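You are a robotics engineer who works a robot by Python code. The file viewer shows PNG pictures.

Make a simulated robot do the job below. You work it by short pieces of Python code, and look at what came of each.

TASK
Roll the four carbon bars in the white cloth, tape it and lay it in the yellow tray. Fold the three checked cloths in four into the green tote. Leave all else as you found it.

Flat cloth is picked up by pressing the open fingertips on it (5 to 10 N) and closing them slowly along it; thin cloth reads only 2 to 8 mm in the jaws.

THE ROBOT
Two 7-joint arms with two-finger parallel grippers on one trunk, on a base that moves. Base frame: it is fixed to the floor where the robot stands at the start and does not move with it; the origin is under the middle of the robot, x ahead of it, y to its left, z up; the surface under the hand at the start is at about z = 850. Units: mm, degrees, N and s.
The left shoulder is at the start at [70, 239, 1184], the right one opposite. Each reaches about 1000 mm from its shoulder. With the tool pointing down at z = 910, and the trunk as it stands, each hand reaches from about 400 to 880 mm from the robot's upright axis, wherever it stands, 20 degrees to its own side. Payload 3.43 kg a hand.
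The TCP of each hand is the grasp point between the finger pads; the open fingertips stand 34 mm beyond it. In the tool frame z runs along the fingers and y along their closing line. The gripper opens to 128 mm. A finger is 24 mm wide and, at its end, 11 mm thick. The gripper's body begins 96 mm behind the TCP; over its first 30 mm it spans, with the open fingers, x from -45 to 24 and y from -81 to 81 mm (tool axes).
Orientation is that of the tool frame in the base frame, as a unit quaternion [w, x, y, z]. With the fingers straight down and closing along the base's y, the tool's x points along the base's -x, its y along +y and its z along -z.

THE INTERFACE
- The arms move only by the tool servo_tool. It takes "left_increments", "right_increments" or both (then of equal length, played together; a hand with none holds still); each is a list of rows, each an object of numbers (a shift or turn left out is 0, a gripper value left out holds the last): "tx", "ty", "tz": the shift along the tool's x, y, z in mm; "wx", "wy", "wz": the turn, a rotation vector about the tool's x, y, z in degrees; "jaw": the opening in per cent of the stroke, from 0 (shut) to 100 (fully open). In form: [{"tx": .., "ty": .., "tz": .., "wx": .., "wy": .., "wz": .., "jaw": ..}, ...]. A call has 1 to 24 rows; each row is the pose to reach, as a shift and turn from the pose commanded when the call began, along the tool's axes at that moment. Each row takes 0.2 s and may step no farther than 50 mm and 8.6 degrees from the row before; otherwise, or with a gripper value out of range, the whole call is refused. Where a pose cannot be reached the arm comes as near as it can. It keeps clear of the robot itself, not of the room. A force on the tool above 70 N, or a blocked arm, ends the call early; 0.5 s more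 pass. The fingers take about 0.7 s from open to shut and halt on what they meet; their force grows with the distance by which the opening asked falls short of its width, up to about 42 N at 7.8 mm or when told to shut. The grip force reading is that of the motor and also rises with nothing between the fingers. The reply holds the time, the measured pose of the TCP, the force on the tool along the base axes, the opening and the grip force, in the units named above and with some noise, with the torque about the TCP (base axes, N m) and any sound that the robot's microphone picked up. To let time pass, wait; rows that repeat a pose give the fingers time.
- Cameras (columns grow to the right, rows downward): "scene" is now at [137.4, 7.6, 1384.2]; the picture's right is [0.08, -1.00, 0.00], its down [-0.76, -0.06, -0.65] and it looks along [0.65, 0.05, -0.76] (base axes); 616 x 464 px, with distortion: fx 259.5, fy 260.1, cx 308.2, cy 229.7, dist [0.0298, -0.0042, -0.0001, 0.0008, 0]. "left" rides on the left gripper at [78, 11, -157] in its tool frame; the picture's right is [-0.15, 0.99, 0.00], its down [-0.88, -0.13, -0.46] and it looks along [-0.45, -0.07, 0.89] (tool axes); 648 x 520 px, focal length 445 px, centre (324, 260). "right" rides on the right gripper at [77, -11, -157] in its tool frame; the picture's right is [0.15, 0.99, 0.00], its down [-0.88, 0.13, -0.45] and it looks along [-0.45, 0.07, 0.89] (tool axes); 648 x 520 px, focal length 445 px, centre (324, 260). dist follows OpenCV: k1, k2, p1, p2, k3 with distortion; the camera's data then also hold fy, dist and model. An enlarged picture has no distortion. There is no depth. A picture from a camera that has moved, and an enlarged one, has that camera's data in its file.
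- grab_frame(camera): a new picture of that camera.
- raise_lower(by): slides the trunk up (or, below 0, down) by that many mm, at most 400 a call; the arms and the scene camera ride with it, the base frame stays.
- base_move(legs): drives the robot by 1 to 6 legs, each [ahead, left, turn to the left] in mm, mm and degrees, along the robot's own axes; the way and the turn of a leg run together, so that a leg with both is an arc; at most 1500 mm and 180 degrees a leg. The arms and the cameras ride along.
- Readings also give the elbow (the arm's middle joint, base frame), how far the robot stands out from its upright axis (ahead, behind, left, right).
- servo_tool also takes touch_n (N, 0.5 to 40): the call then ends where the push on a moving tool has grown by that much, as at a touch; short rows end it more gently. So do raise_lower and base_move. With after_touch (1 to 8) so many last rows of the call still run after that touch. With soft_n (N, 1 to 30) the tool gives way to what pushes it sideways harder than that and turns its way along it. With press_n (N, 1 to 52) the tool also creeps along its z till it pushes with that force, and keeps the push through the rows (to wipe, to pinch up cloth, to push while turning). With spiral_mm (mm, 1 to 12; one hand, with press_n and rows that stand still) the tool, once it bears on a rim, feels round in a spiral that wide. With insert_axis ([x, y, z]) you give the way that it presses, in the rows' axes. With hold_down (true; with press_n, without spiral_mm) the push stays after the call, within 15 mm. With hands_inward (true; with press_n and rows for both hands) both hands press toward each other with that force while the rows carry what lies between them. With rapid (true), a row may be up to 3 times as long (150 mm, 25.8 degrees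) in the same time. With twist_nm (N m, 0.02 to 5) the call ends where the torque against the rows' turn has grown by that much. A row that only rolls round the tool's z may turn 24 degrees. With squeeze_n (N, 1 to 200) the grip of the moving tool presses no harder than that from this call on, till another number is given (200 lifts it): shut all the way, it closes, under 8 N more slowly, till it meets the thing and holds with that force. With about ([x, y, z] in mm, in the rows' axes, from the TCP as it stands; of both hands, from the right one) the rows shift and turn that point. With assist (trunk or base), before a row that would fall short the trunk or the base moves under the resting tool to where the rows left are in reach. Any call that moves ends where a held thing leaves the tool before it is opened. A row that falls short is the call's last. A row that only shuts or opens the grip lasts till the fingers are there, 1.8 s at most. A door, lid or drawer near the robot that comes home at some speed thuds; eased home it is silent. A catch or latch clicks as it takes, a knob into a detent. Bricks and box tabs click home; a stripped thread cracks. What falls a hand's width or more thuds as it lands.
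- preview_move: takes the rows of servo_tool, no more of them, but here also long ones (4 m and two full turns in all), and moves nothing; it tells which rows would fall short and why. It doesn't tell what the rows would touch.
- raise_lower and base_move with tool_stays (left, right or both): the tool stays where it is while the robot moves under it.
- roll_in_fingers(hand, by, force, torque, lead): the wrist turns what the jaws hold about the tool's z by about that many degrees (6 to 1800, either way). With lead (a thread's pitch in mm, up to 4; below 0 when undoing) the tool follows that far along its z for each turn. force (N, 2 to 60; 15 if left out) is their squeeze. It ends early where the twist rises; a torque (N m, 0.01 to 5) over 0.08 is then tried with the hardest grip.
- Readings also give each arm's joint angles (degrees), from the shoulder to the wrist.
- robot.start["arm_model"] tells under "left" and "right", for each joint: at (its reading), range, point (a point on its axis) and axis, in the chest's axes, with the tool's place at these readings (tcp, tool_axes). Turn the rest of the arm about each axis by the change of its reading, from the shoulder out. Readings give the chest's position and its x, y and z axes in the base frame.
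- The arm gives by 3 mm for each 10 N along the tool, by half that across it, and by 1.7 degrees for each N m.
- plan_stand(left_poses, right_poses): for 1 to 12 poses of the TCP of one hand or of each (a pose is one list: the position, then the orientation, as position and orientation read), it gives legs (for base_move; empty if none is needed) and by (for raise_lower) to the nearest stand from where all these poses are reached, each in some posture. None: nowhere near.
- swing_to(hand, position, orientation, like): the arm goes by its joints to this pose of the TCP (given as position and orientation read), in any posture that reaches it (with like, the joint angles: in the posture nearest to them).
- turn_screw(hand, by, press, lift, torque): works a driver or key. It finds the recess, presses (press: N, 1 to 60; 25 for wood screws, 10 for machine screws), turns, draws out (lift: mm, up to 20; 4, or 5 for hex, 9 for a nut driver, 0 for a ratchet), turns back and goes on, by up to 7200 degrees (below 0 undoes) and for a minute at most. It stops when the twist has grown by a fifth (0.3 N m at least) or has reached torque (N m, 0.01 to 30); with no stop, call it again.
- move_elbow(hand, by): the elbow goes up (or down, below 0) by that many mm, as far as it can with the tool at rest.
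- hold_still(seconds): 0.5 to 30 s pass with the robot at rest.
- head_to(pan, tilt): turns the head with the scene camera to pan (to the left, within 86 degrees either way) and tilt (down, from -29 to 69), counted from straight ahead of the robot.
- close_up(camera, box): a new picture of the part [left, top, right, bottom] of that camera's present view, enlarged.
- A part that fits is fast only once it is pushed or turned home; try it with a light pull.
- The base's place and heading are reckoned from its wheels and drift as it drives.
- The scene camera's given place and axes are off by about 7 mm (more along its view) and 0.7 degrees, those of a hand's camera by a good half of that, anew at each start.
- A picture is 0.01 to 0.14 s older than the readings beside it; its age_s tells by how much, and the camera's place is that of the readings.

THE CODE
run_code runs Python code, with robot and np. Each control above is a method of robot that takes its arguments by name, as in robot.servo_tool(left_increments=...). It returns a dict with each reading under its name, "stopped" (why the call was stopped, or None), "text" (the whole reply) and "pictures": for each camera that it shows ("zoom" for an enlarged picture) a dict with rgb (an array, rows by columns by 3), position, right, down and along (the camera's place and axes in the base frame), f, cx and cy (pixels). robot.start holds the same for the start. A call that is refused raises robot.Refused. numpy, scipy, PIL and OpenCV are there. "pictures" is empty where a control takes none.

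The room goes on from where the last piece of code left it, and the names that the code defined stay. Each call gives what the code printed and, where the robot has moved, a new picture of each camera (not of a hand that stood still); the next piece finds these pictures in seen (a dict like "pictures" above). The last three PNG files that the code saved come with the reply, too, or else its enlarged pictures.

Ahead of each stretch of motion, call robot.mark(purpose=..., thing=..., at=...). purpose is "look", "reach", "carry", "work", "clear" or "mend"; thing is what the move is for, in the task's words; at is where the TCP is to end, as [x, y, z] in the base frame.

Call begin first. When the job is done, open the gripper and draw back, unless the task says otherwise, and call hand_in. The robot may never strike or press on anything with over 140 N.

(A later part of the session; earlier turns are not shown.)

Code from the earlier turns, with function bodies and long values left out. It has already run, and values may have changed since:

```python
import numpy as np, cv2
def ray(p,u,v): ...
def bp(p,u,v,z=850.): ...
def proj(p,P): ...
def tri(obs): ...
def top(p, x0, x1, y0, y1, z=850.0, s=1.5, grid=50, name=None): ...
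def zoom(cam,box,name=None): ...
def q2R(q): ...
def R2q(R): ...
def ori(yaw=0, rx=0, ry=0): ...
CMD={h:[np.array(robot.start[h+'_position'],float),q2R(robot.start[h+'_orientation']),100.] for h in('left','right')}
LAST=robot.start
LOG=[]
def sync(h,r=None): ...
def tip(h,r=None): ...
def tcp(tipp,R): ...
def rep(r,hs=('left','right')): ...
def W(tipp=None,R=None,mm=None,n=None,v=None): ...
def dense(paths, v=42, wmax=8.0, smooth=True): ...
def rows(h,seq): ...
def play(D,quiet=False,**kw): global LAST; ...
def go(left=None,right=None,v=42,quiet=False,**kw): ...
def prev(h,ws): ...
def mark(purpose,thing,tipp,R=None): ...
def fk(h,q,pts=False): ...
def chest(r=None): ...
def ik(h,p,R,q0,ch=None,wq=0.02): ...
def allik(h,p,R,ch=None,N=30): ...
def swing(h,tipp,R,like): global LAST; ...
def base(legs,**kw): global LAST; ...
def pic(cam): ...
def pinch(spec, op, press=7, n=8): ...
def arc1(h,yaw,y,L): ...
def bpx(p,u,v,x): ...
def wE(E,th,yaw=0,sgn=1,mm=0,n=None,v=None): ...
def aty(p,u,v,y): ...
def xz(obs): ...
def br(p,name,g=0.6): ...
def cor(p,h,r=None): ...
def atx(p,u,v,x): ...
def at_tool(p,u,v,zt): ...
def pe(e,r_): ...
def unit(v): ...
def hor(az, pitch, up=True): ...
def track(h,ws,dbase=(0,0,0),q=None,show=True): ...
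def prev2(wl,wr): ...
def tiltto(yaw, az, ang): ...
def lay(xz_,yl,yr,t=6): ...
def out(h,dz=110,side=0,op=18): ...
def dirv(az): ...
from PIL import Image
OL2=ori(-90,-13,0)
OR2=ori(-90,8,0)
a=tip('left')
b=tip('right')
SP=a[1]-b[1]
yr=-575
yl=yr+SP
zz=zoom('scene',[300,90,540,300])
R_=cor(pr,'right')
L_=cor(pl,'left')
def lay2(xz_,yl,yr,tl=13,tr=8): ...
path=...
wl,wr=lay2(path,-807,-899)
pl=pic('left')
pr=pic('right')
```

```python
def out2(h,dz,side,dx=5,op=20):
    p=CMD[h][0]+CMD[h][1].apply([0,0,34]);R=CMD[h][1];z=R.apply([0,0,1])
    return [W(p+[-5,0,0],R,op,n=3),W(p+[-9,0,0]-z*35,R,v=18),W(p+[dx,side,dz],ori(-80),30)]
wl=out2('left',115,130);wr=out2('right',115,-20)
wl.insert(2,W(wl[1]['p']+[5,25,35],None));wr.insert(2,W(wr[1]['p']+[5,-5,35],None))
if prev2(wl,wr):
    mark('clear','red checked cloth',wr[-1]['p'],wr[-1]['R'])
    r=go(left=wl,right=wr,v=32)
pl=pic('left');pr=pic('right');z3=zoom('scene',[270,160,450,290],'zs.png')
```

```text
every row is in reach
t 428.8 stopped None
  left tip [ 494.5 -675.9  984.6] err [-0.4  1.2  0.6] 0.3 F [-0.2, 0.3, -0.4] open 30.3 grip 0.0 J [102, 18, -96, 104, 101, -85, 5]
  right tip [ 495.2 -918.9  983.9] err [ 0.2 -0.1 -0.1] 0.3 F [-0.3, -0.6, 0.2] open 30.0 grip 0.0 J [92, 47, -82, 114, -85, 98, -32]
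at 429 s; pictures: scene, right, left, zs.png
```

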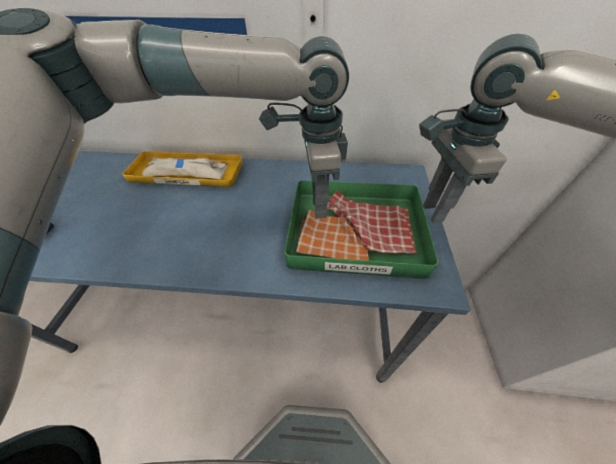

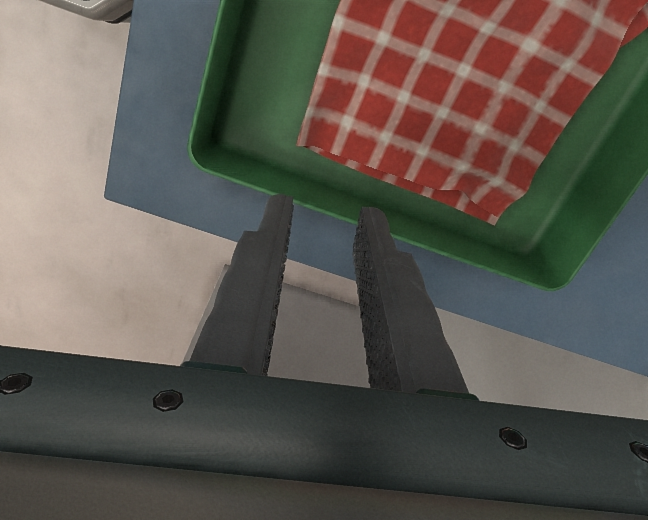

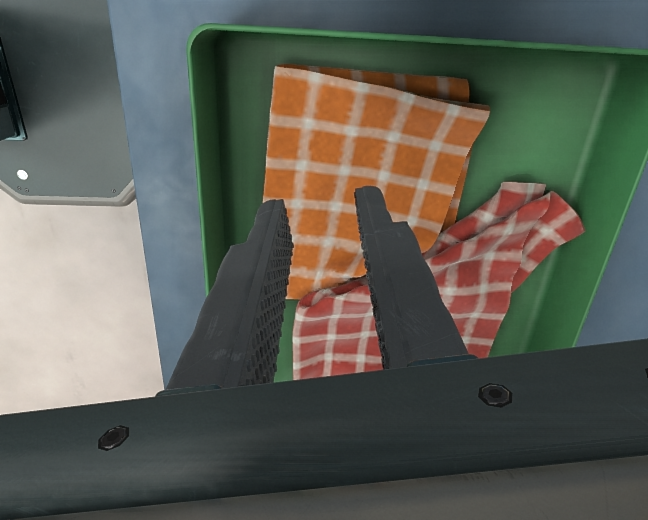

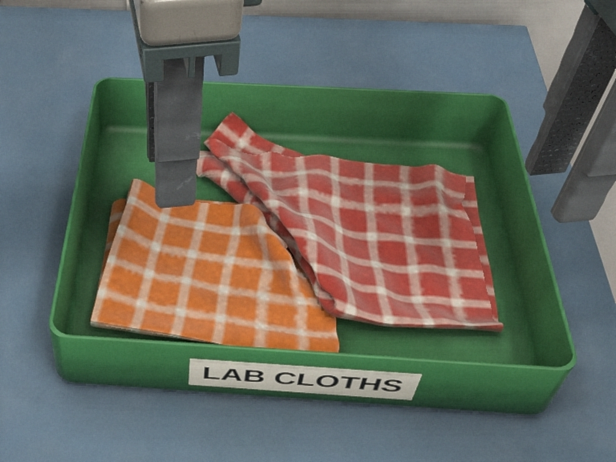

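```python
z2=zoom('left',[280,150,610,400],'zl.png');z1=zoom('right',[280,0,648,260],'zr.png')
z3=zoom('scene',[315,180,430,265])
a=top(z3,420,720,-960,-660,z=860,s=3,grid=20,name='a.png')
```

```text
at 429 s; pictures: zl.png, zr.png, a.png
```

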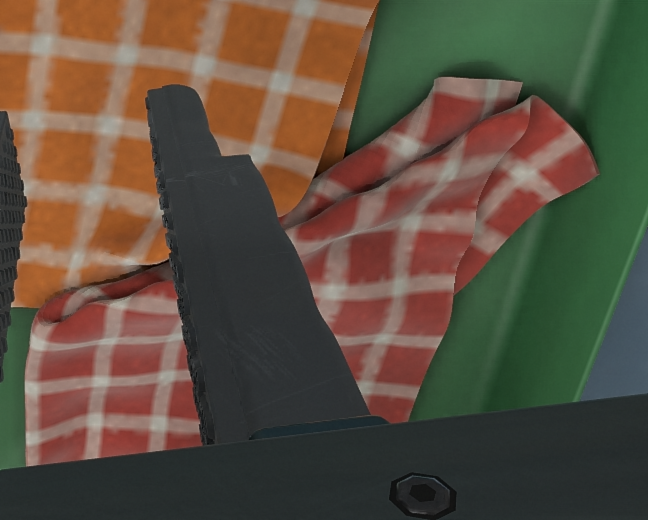

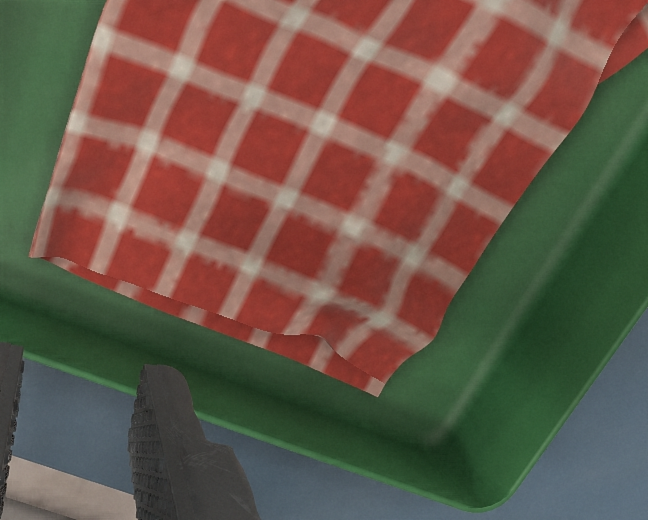

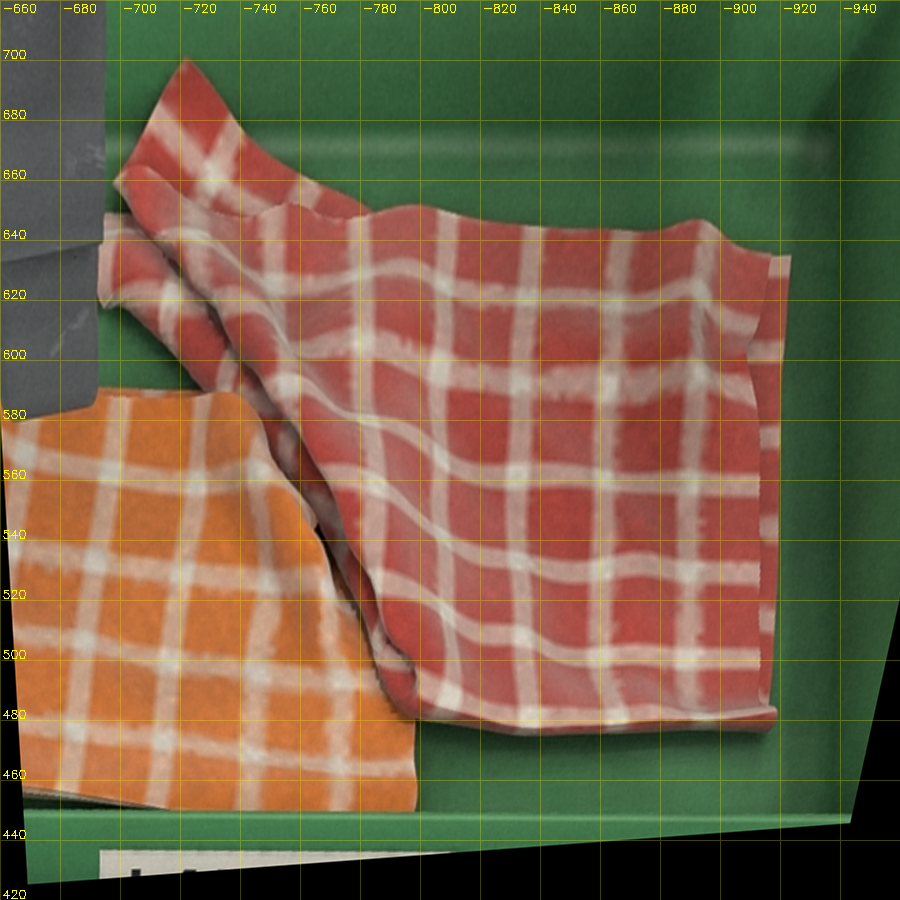

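```python
for k,r_ in enumerate(LOG):
    if 'right_finger_force' in r_ and k>=98: print(k,r_['t'],r_['left_opening'],r_['left_finger_force'],r_['right_opening'],r_['right_finger_force'],(r_['stopped'] or '')[:60])
z2=zoom('left',[430,150,610,300],'zl.png');z3=zoom('scene',[320,186,372,225],'zs.png')
```

```text
98 219.7 27.8 0.0 39.6 0.0 
99 222.0 27.8 0.1 39.6 0.1 
100 226.4 0.0 32.8 39.6 0.0 
101 227.7 0.0 32.7 39.6 0.0 
102 230.2 40.0 0.1 39.6 0.0 
103 233.1 2.6 11.7 39.6 0.0 
104 237.6 2.6 11.8 39.6 0.1 
105 246.4 2.6 11.5 39.6 0.0 
106 250.9 2.6 11.4 39.6 0.1 
107 253.8 2.6 11.2 36.6 0.0 
108 256.3 2.6 11.1 36.6 0.0 
109 264.7 2.6 11.9 2.2 8.9 
110 267.4 2.6 11.7 2.2 8.6 
111 271.3 2.6 11.9 2.2 8.7 
112 274.3 2.6 11.3 2.2 8.3 
113 282.5 2.6 11.6 2.2 8.9 
114 286.4 2.6 11.7 2.2 8.5 
115 288.5 29.6 0.1 2.2 8.4 
116 292.8 35.5 0.0 27.0 0.2 
117 295.8 48.8 0.1 50.0 0.0 
118 297.5 48.8 0.1 50.0 0.1 
119 302.6 5.2 2.4 4.8 10.4 stopped in row 13 (left hand): the held thing left the tool;
120 308.1 3.3 42.4 4.8 10.9 
121 310.5 3.3 41.8 4.8 10.3 
122 313.0 3.3 41.8 4.8 10.8 
123 315.2 3.3 42.1 4.8 10.3 
124 320.8 3.3 41.8 4.8 10.5 
125 323.8 30.3 0.1 30.0 0.0 
126 326.5 30.3 0.1 30.0 0.0 
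127 331.1 38.5 0.0 30.0 0.0 
128 332.8 38.5 0.1 30.0 0.0 
129 335.8 0.7 0.0 30.0 0.0 
130 337.6 38.5 0.2 30.0 0.0 
131 339.1 38.5 0.1 30.0 0.1 
132 343.7 2.2 42.3 30.0 0.1 
133 348.0 2.2 41.8 30.0 0.0 
134 352.5 2.2 41.3 35.9 0.0 
135 360.8 2.2 42.4 35.9 0.0 
136 362.9 2.2 42.0 26.6 0.1 
137 364.5 2.2 41.9 1.9 41.5 
138 368.4 1.9 41.7 1.9 42.0 
139 374.3 1.9 42.5 1.9 42.4 
140 378.6 1.9 42.0 1.9 42.0 
141 381.9 1.9 42.6 1.9 42.2 
142 385.0 27.8 0.0 1.9 42.4 
143 388.5 36.6 0.0 27.8 0.0 
144 392.4 48.8 0.1 51.1 0.1 
145 395.1 48.8 0.0 50.0 0.1 
146 405.4 7.8 16.0 4.4 11.0 
147 408.3 7.4 14.8 2.2 41.9 
148 412.5 7.4 14.6 2.2 42.1 
149 415.6 7.4 14.5 2.2 41.8 
150 421.8 7.4 14.1 2.2 41.8 
151 425.6 7.4 15.0 2.2 41.8 
152 428.8 30.3 0.0 30.0 0.0 
at 429 s; pictures: zl.png, zs.png
```

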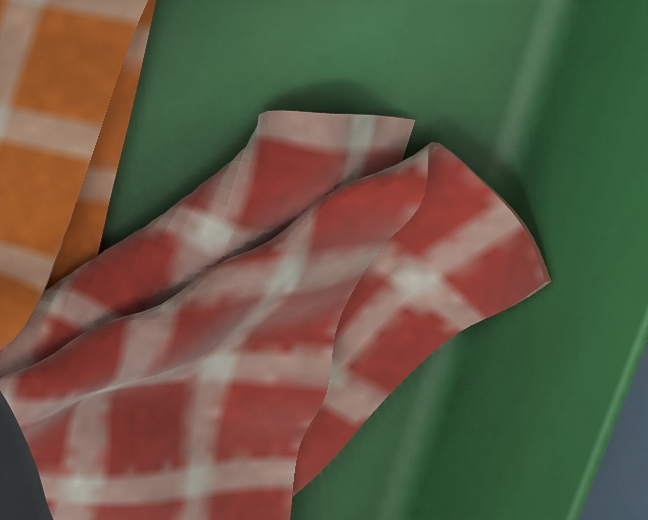

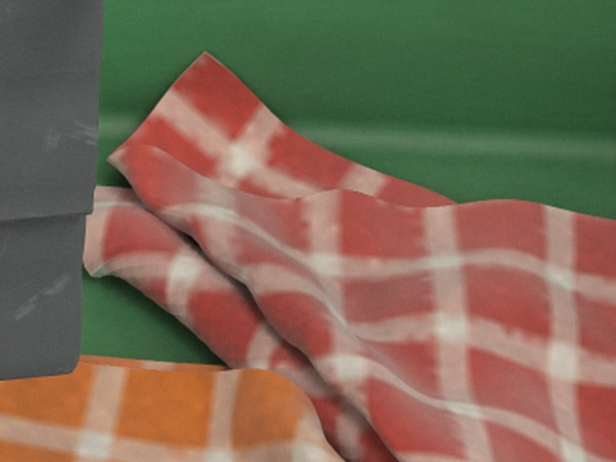

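```python
L2=cor(z2,'left')
for n,a,b in [('corner2',(549,283),(205,52)),('loop',(433,144),(110,158)),('cross',(415,282),(237,160)),('stripe end short',(512,208),(162,95)),('stripe end long',(470,325),(275,115)),('stripe2 long',(362,415),(377,175)),('corner3',(413,120),(125,187)),('fold3',(260,113),(93,275)),('cross3',(215,235),(185,268))]:
    print(n,tri([(L2,*a),(z3,*b)]),'| L z=856',bp(L2,*a,856).round(0))
pl=pic('left');L_=cor(pl,'left')
print('far wall foot',bp(L_,612,70,855),bp(L_,530,360,855),'rim',bp(L_,648,160,907),bp(L_,575,345,907))
```

```text
corner2 (array([ 686.7, -722.5,  874.5]), [2.2, 2.2]) | L z=856 [ 700. -732.  856.]
loop (array([ 665.2, -699.6,  855.4]), [1.4, 1.4]) | L z=856 [ 666. -701.  856.]
cross (array([ 670.7, -732.5,  852.6]), [2.0, 2.0]) | L z=856 [ 670. -733.  856.]
stripe end short (array([ 683. , -711.8,  861.4]), [1.0, 1.0]) | L z=856 [ 687. -715.  856.]
stripe end long (array([ 684.2, -741.6,  856.1]), [1.7, 1.7]) | L z=856 [ 686. -743.  856.]
stripe2 long (array([ 667.3, -767.4,  852.7]), [1.6, 1.6]) | L z=856 [ 667. -767.  856.]
corner3 (array([ 670. , -702.1,  838.8]), [1.4, 1.4]) | L z=856 [ 660. -696.  856.]
fold3 (array([ 629.7, -696.4,  848.4]), [1.0, 1.0]) | L z=856 [ 627. -695.  856.]
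cross3 (array([ 618.9, -718.5,  863.9]), [1.7, 1.7]) | L z=856 [ 623. -723.  856.]
far wall foot [ 684.23370117 -616.45467661  855.        ] [ 689.1772577  -860.99429984  855.        ] rim [ 691.5734411 -662.9046089  907.       ] [ 687.74030569 -803.2000616   907.        ]
at 429 s; pictures: none, as the robot has not moved
```

```python
z1=zoom('right',[420,130,560,250],'zr.png');z3=zoom('scene',[380,192,424,225],'zs.png')
```

```text
at 429 s; pictures: zr.png, zs.png
```

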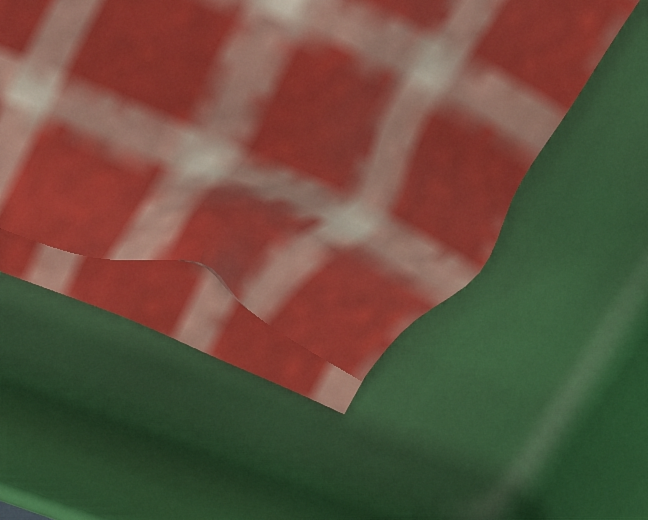

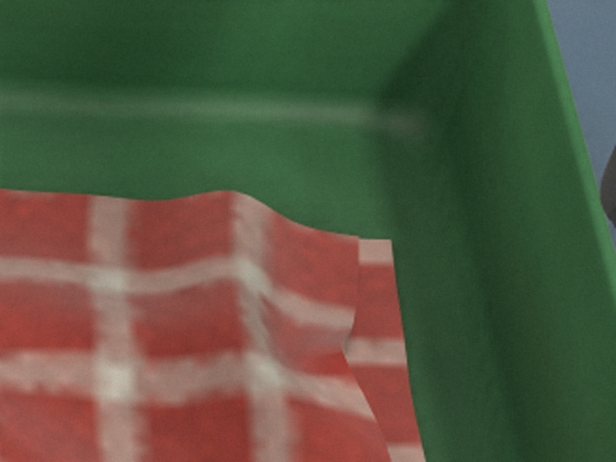

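```python
R2=cor(z1,'right')
for n,a,b in [('hump right edge',(203,263),(343,350)),('hump far edge',(465,285),(243,193)),('cross',(348,222),(250,275)),('corner',(362,382),(358,237)),('bottom corner',(345,413),(391,240)),('cross near',(205,160),(263,378)),('cross left',(432,72),(112,278)),('bottom stripe',(195,345),(404,352))]:
    print(n,tri([(R2,*a),(z3,*b)]),'| R z=856',bp(R2,*a,856).round(0))
print(LAST['left_joint angles'],LAST['robot x, y, heading'])
```

```text
hump right edge (array([ 599.2, -907.8,  863.3]), [0.2, 0.2]) | R z=856 [ 602. -909.  856.]
hump far edge (array([ 645.3, -896.7,  860.1]), [1.4, 1.4]) | R z=856 [ 647. -899.  856.]
cross (array([ 619.7, -893.4,  862.1]), [0.8, 0.8]) | R z=856 [ 622. -895.  856.]
corner (array([ 639.2, -919.8,  855.6]), [0.7, 0.7]) | R z=856 [ 639. -920.  856.]
bottom corner (array([ 639.2, -926.4,  855.3]), [0.4, 0.4]) | R z=856 [ 639. -927.  856.]
cross near (array([ 592.6, -892. ,  860.9]), [0.4, 0.4]) | R z=856 [ 594. -893.  856.]
cross left (array([ 623.8, -867.6,  855.1]), [0.5, 0.5]) | R z=856 [ 623. -868.  856.]
bottom stripe (array([ 608.2, -923.7,  854.4]), [0.2, 0.2]) | R z=856 [ 607. -923.  856.]
[102.2, 18.2, -95.7, 103.6, 100.9, -85.3, 4.7] [-50.3, -686.8, -0.1]
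at 429 s; pictures: none, as the robot has not moved
```

```python
for h in CMD: sync(h)
OP=ori(0,0,-7)
wl=[W([560,-770,975],ori(-42,0,-4),26),W([622,-885,935],OP,26),W([627,-897,885],OP,26,v=16)]
wr=[W([460,-1050,1005],ori(-100,8,-5),34),W([440,-1120,1020],hor(62,60),36),None]
if prev2(wl,wr):
    mark('mend','red checked cloth, corner of the top layer',wl[-1]['p'],OP)
    r=go(left=wl,right=wr,v=36)
pl=pic('left');z2=zoom('left',[220,110,420,290],'zl.png');z3=zoom('scene',[340,160,450,260],'zs.png')
```

```text
every row is in reach
t 432.3 stopped None
  left tip [ 627.7 -896.7  883.5] err [ 0.5  0.2 -1.5] 0.4 F [-0.6, 0.3, 0.6] open 27.4 grip 0.0 J [92, -18, -104, 47, 95, -78, 65]
  right tip [  440.2 -1119.8  1021.3] err [0.2 0.4 1.4] 0.3 F [0.1, 0.6, 0.0] open 35.9 grip 0.0 J [85, 88, -74, 114, -68, 76, -36]
at 432 s; pictures: scene, right, left, zl.png, zs.png
```

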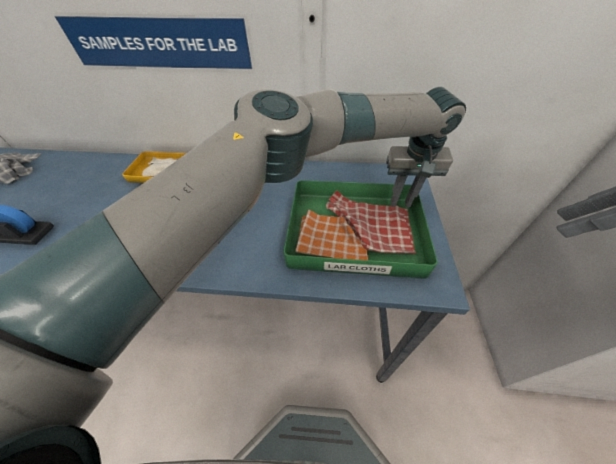

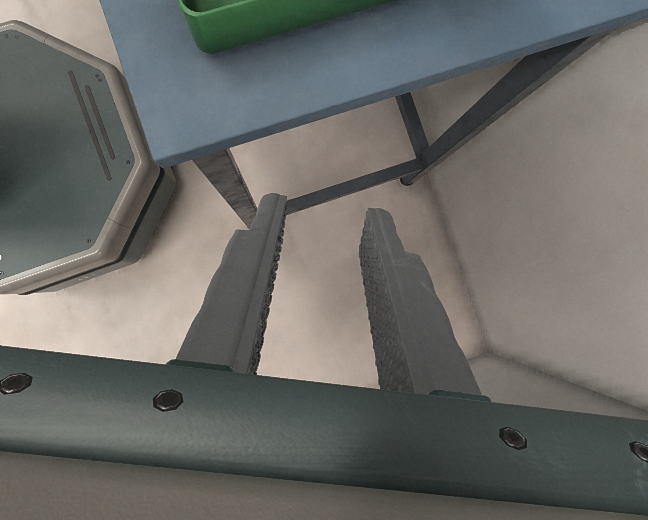

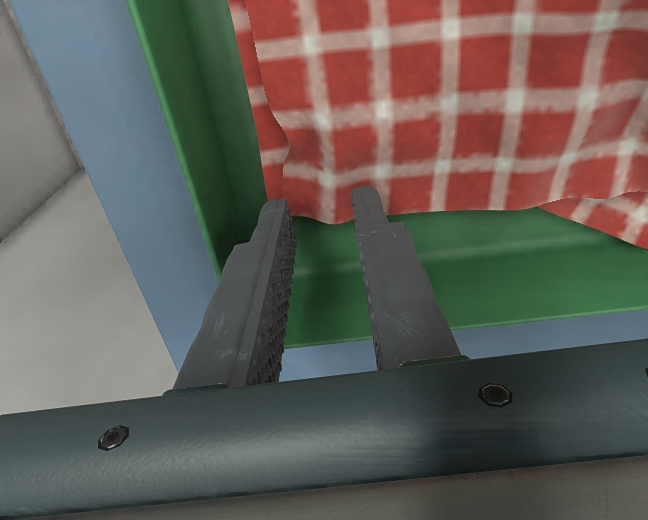

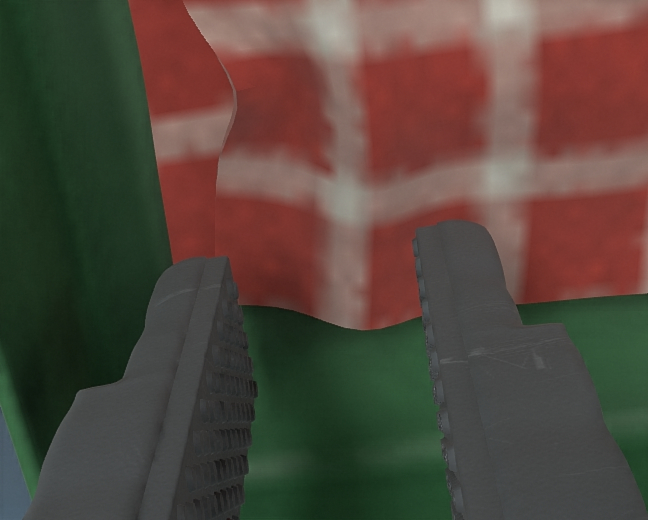

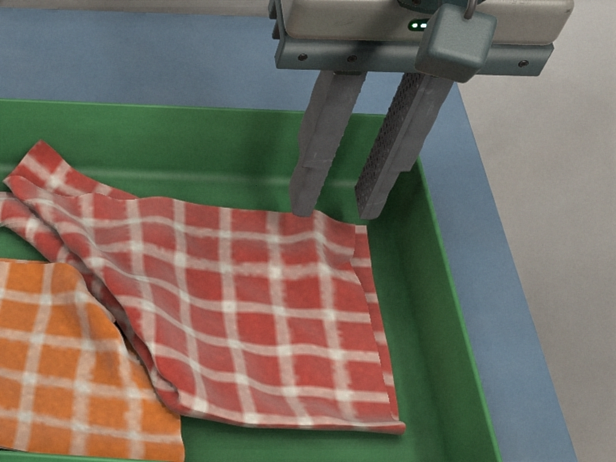

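```python
L2=cor(z2,'left')
print('cross',bp(L2,345,200,862),'edge',bp(L2,215,255,856),bp(L2,218,170,858),'far edge',bp(L2,255,305,856),bp(L2,360,330,860),bp(L2,560,301,855),'bottom edge',bp(L2,170,260,855))
print('rim',bp(cor(pl,'left'),128,0,907),bp(cor(pl,'left'),218,275,907))
```

```text
cross [ 618.26681901 -891.93330262  862.        ] edge [ 627.62903538 -916.57042748  856.        ] [ 611.16781463 -912.53904968  858.        ] far edge [ 638.69312187 -911.41542807  856.        ] [ 644.73717783 -893.03975452  860.        ] [ 647.52439005 -855.99411957  855.        ] bottom edge [ 627.77322337 -924.87170333  855.        ]
rim [ 531.04037759 -941.23726947  907.        ] [ 634.92633064 -943.52934944  907.        ]
at 432 s; pictures: none, as the robot has not moved
```

```python
P=np.array([626,-891.5,857.])
mark('mend','red checked cloth, pinch the top corner',P,OP)
r=go(left=[W(P+[0,0,10],OP,v=14),W(P,OP,v=6)])
r=pinch({'left':[0,4,0]},26,press=5,n=6)
pl=pic('left');z2=zoom('left',[220,110,420,290],'zl.png');z3=zoom('scene',[360,170,440,240],'zs.png')
```

```text
t 433.8 stopped None
  left tip [ 626.7 -891.4  858. ] err [0.6 0.1 1. ] 0.4 F [-0.6, -0.1, 5.5] open 25.5 grip 0.1 J [90, -17, -104, 48, 93, -76, 65]
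t 437.4 stopped None
  left tip [ 626.6 -888.4  857.9] err [ 0.4 -0.8  0.9] 0.3 F [-0.3, 0.0, 5.7] open 2.2 grip 41.8 J [90, -17, -104, 49, 93, -76, 66]
at 437 s; pictures: scene, left, zl.png, zs.png
```

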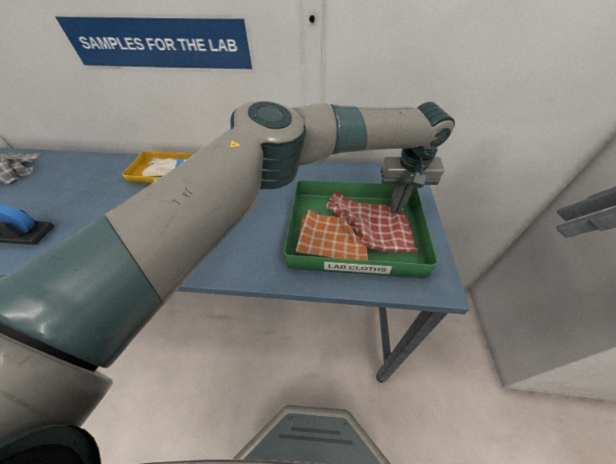

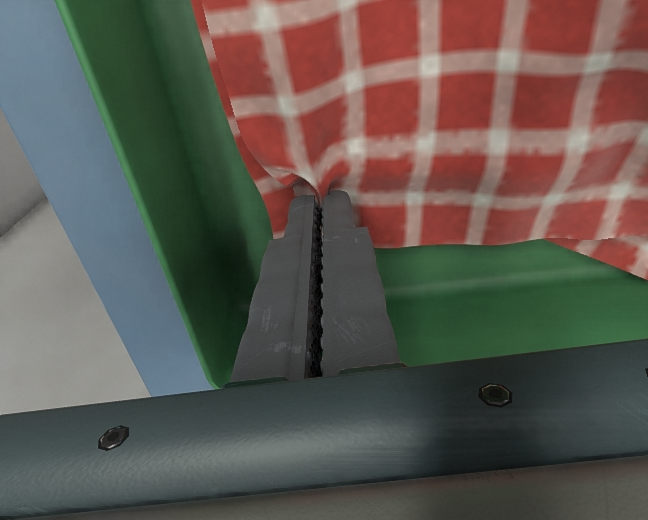

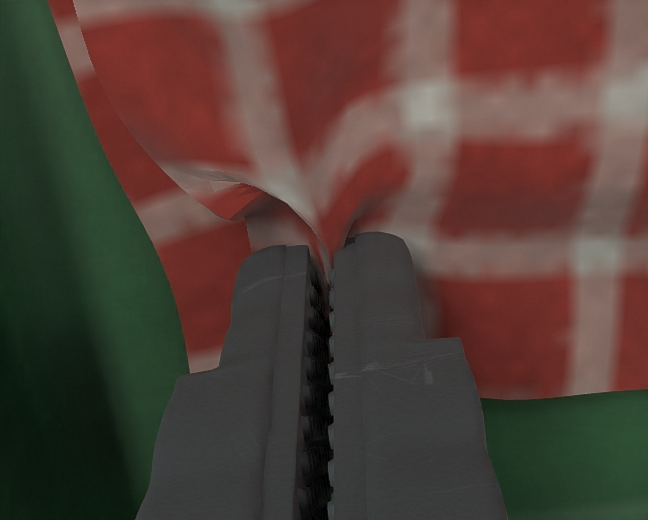

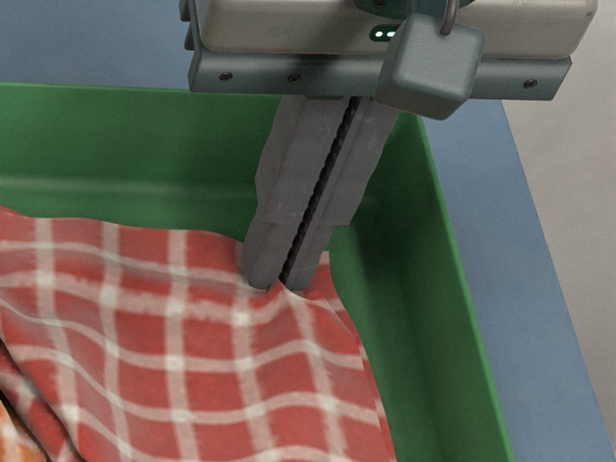

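```python
CMD['left'][2]=0
HG=ori(-112,0,-18)
wl=[W([624,-885,890],OP,v=14),W([610,-865,985],ori(-22,0,-10),v=24),W([590,-825,1130],ori(-60,0,-15),v=30),W([590,-785,1290],ori(-98,0,-18),v=30),W([608,-690,1340],HG,v=26)]
if prev2(wl,[None]*5):
    mark('mend','red checked cloth, lift it out',wl[-1]['p'],HG)
    r=go(left=wl)
z3=zoom('scene',[270,160,450,290],'zs.png')
```

```text
every row is in reach
t 444.3 stopped None
  left tip [ 608.  -691.  1339.8] err [-0.1 -1.2 -0.2] 0.3 F [-0.4, 0.7, 0.0] open 2.2 grip 42.2 J [128, 6, -87, 62, 105, -104, -54]
at 445 s; pictures: scene, left, zs.png
```

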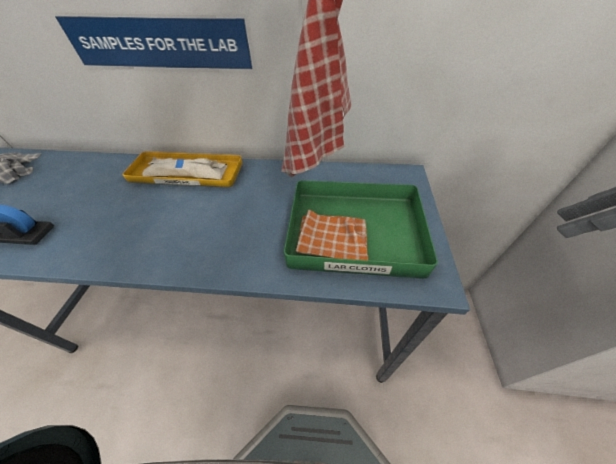

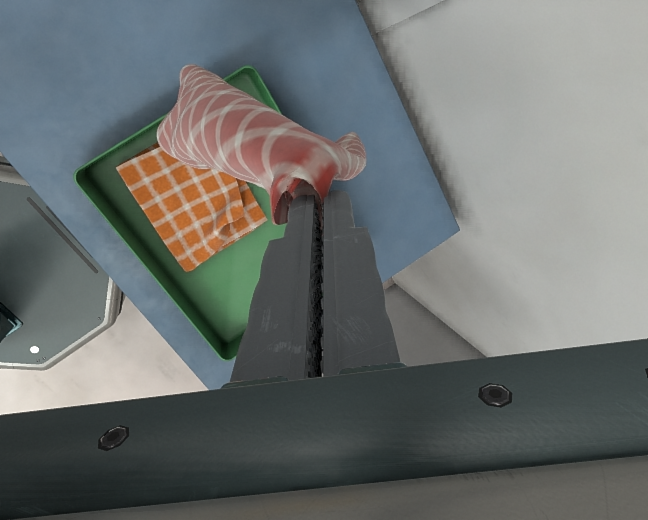

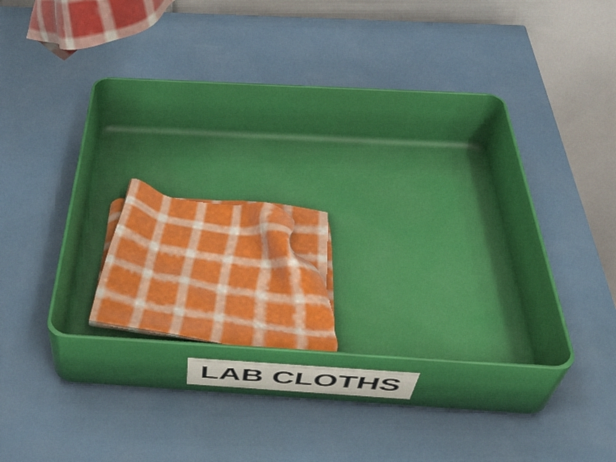

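```python
pl=pic('left')
z2=zoom('left',[170,150,290,280],'zl.png');z3=zoom('scene',[330,205,380,262],'zs.png');z4=zoom('scene',[250,0,400,190],'zs2.png')
```

```text
at 448 s; pictures: zl.png, zs.png, zs2.png
```

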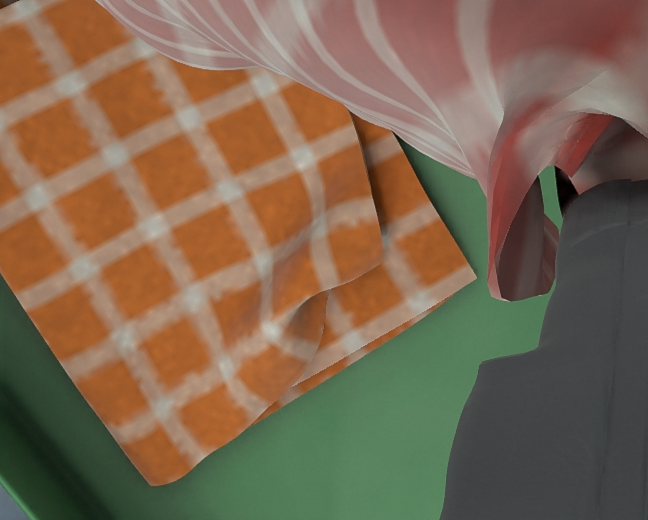

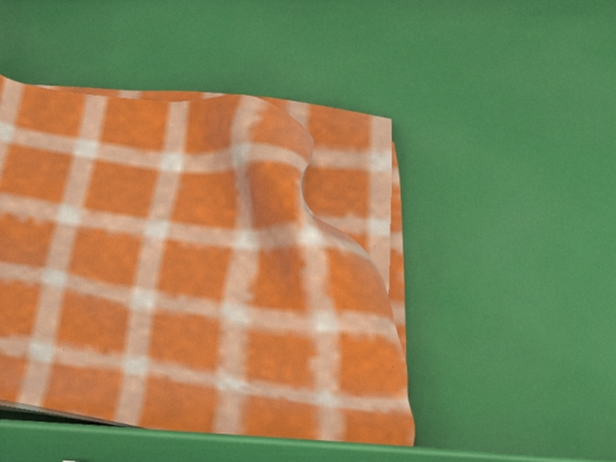

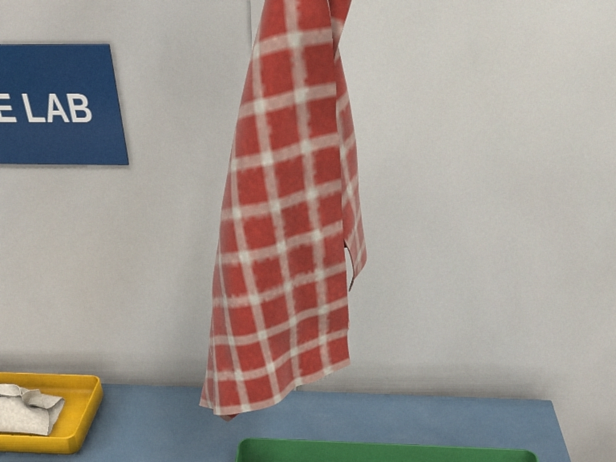

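```python
mark('carry','red checked cloth',[596,-362,1340],HG)
base([[-12,329,0]])
print(tip('left'),tip('right'))
```

```text
[-64.6, -359.7, -0.4] None
[ 596.68849202 -372.55486304 1339.65853327] [ 427.2643687  -800.56641715 1020.48846366]
at 451 s; pictures: scene, right, left
```

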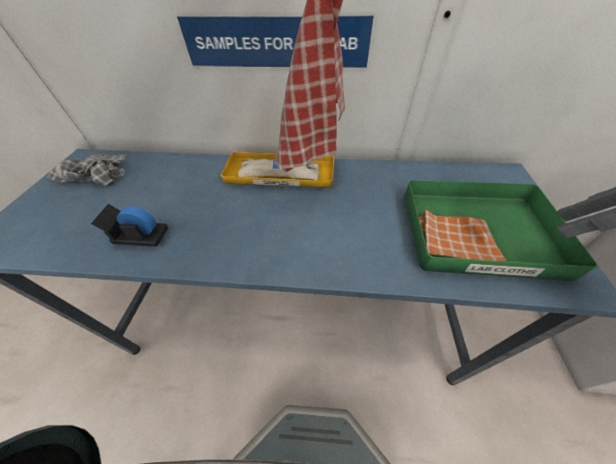

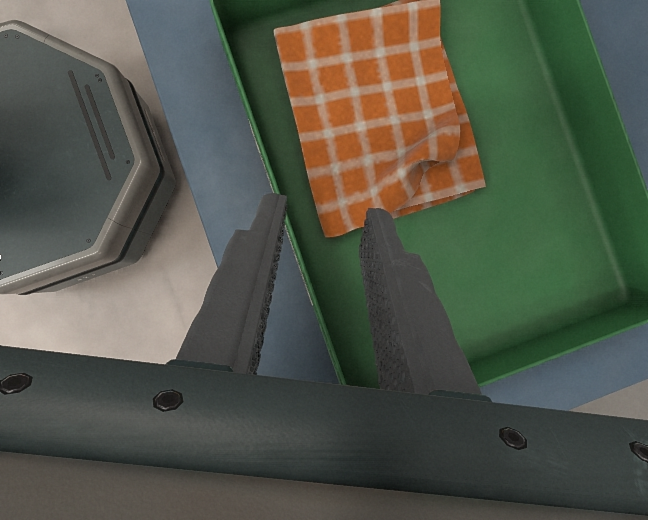

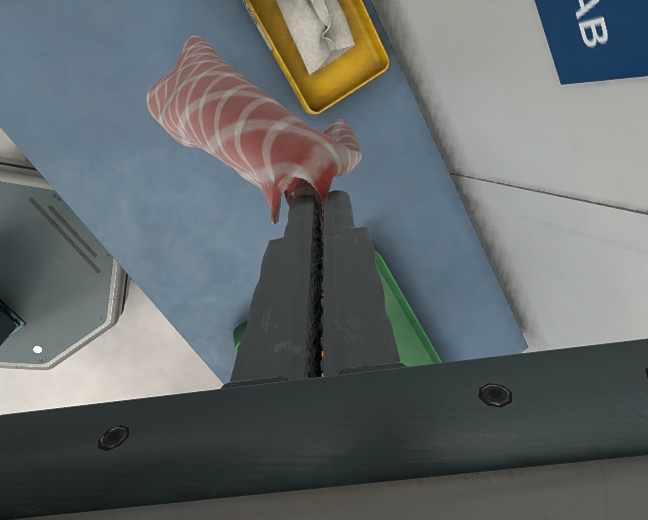

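```python
pl=pic('left')
z2=zoom('left',[130,40,400,260],'zl.png');z4=zoom('scene',[250,0,400,190],'zs2.png')
```

```text
at 453 s; pictures: zl.png, zs2.png
```

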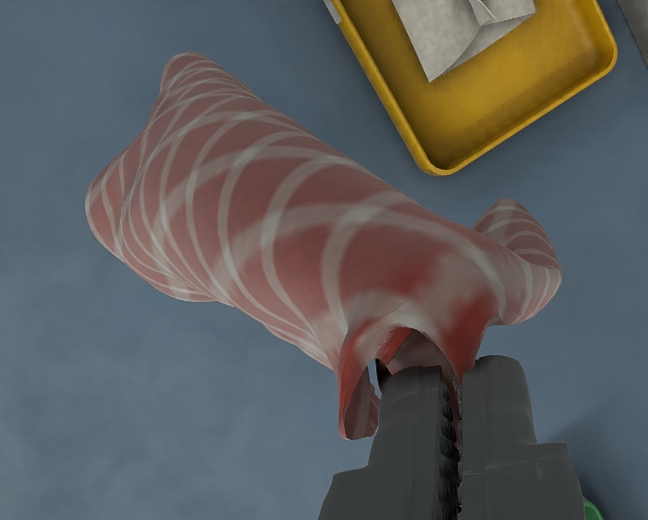

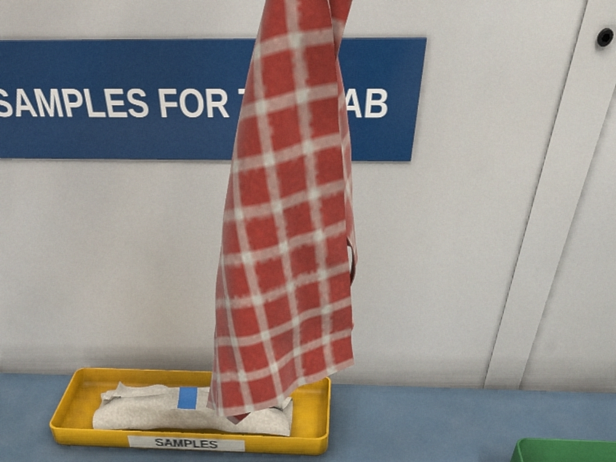

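```python
T=tip('left');L2=cor(z2,'left')
for x in (520,540,560,580,600,620):
    X=np.array(atx(z4,353,363,x)).ravel();print(X.round(0),round(np.linalg.norm(X-T)),proj(L2,X[None]).round(0))
print(tri([(z4,207,405),(L2,186,53)]),tri([(z4,275,398),(L2,86,203)]))
```

```text
[ 520. -394. 1108.] 245 [[183. 457.]]
[ 540. -396. 1095.] 252 [[224. 425.]]
[ 560. -397. 1083.] 261 [[264. 395.]]
[ 580. -399. 1070.] 272 [[301. 367.]]
[ 600. -400. 1057.] 284 [[336. 340.]]
[ 620. -402. 1044.] 298 [[369. 315.]]
(array([ 619.9, -261.5,  989.5]), [3.4, 3.4]) (array([ 546.7, -313.9, 1053.7]), [18.2, 18.2])
at 453 s; pictures: none, as the robot has not moved
```

```python
for h in CMD: sync(h)
CMD['left'][2]=0
RG=hor(60,32)
HG2=ori(-172,0,-18)
wl=[W([597,-373,1340],ori(-147,0,-18)),W([597,-373,1340],HG2)]
wr=[W([470,-620,1080],hor(61,44),36),W([524,-485,1108],RG,36)]
if prev2(wl,wr):
    mark('reach','red checked cloth, second corner',wr[-1]['p'],RG)
    r=go(left=wl,right=wr,v=30)
```

```text
every row is in reach
t 458.8 stopped None
  left tip [ 596.3 -372.5 1339.8] err [-0.6  0.4 -0.1] 0.2 F [-0.5, 0.3, 0.2] open 2.2 grip 42.4 J [127, 6, -86, 62, 104, -104, -114]
  right tip [ 523.5 -484.7 1108.7] err [-0.4  0.3  0.7] 0.1 F [0.7, 0.5, -0.5] open 35.9 grip 0.1 J [86, 62, -74, 126, -90, 44, 6]
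at 459 s; pictures: scene, right, left
```

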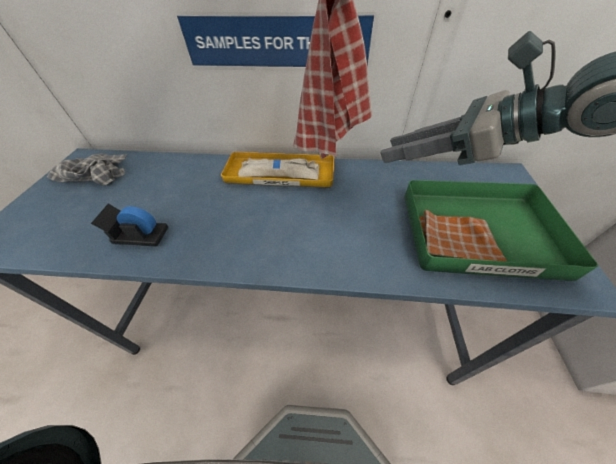

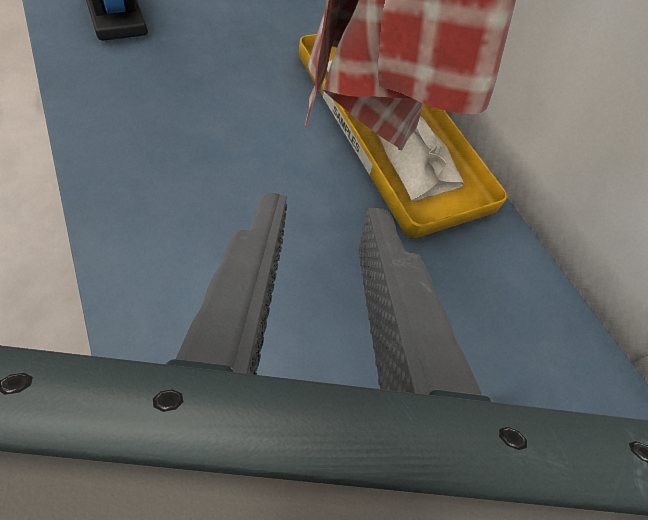

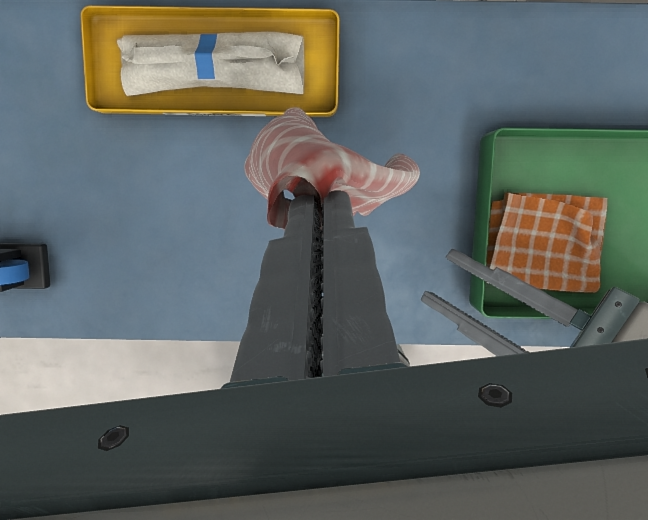

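```python
pr=pic('right');pl=pic('left')
Image.fromarray(pr['rgb']).resize((1296,1040),Image.LANCZOS).save('r.png')
z2=zoom('left',[130,20,430,300],'zl.png');z4=zoom('scene',[250,0,400,190],'zs2.png')
```

```text
at 461 s; pictures: r.png, zl.png, zs2.png
```

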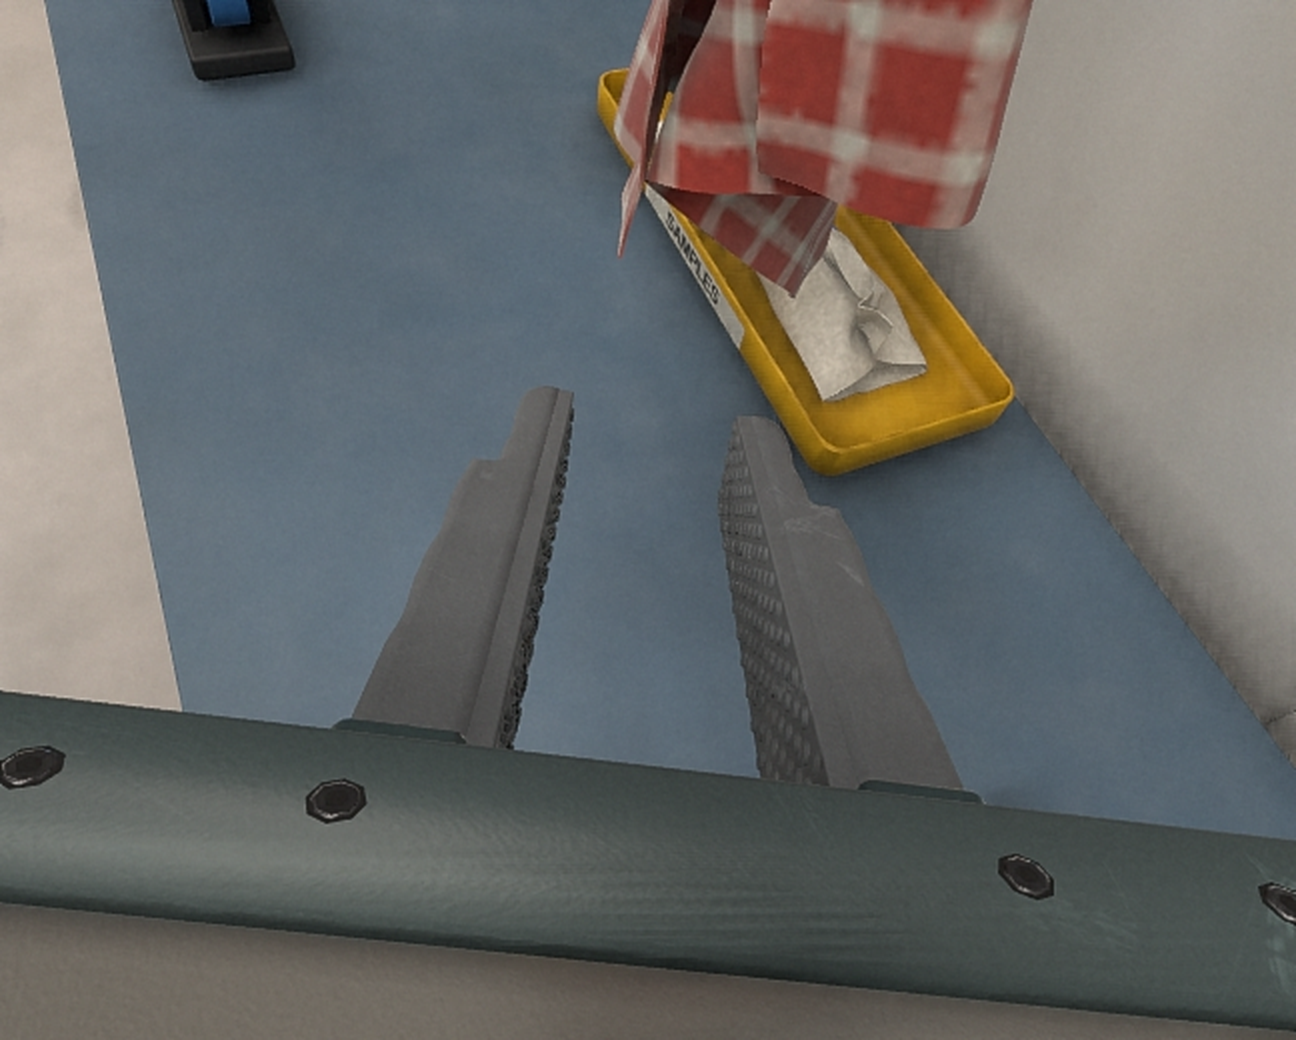

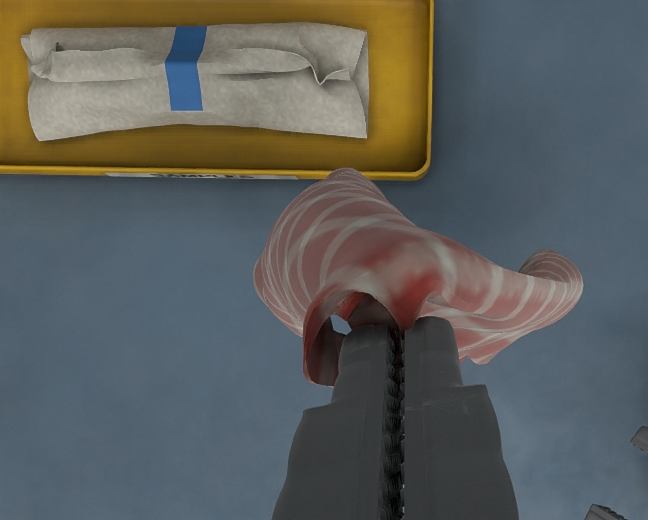

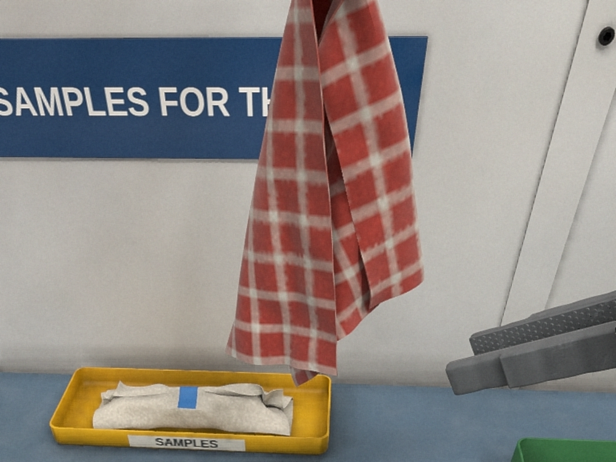

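```python
R_=cor(pr,'right');Rr=q2R(LAST['right_orientation']);T=tip('right')
C,e=tri([(R_,310,128.5),(z4,337,376)]);print(C,e,Rr.inv().apply(C-T),np.linalg.norm(C-tip('left')))
C2,e=tri([(R_,379,84),(z4,370,311)]);print('short corner',C2,e,Rr.inv().apply(C2-T),np.linalg.norm(C2-tip('left')))
F,e=tri([(R_,286,196),(z4,447,362)]);print('finger',Rr.inv().apply(F-T),e)
F,e=tri([(R_,367,208),(z4,470,333)]);print('finger',Rr.inv().apply(F-T),e)
print(tri([(R_,308,68),(z4,227,346)]))
```

```text
[ 568.3 -383.9 1064.5] [1.2, 1.2] [ 20.7605679  -11.33919598 116.42510248] 276.99982504989885
short corner [ 596.5 -408.  1111.4] [1.9, 1.9] [56.90424671 25.07644329 85.71361116] 231.18644845896046
finger [ 11.28379074 -17.43008365   8.74784498] [1.1, 1.1]
finger [14.08790219 20.7734399   4.30737797] [2.6, 2.6]
(array([ 616.8, -286.2, 1046.7]), [11.5, 11.5])
at 461 s; pictures: none, as the robot has not moved
```

```python
p0=CMD['right'][0]+CMD['right'][1].apply([0,0,34])
G=p0+RG.apply([30,-11.5,129]);print(G)
mark('reach','red checked cloth, second corner',G,RG)
r=go(right=[W(p0+RG.apply([22,-11,75]),RG,30,v=26),W(G,RG,27,v=14),W(n=1)])
z1=zoom('right',[240,110,440,330],'zr.png');z4=zoom('scene',[290,100,400,180],'zs2.png')
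```

```text
[ 576.68859902 -370.74066951 1065.0818578 ]
t 462.7 stopped None
  right tip [ 577.2 -369.5 1065.4] err [0.4 1.2 0.3] 0.2 F [1.5, -0.1, -0.5] open 27.0 grip 0.0 J [83, 44, -77, 119, -108, 43, 20]
at 463 s; pictures: scene, right, zr.png, zs2.png
```

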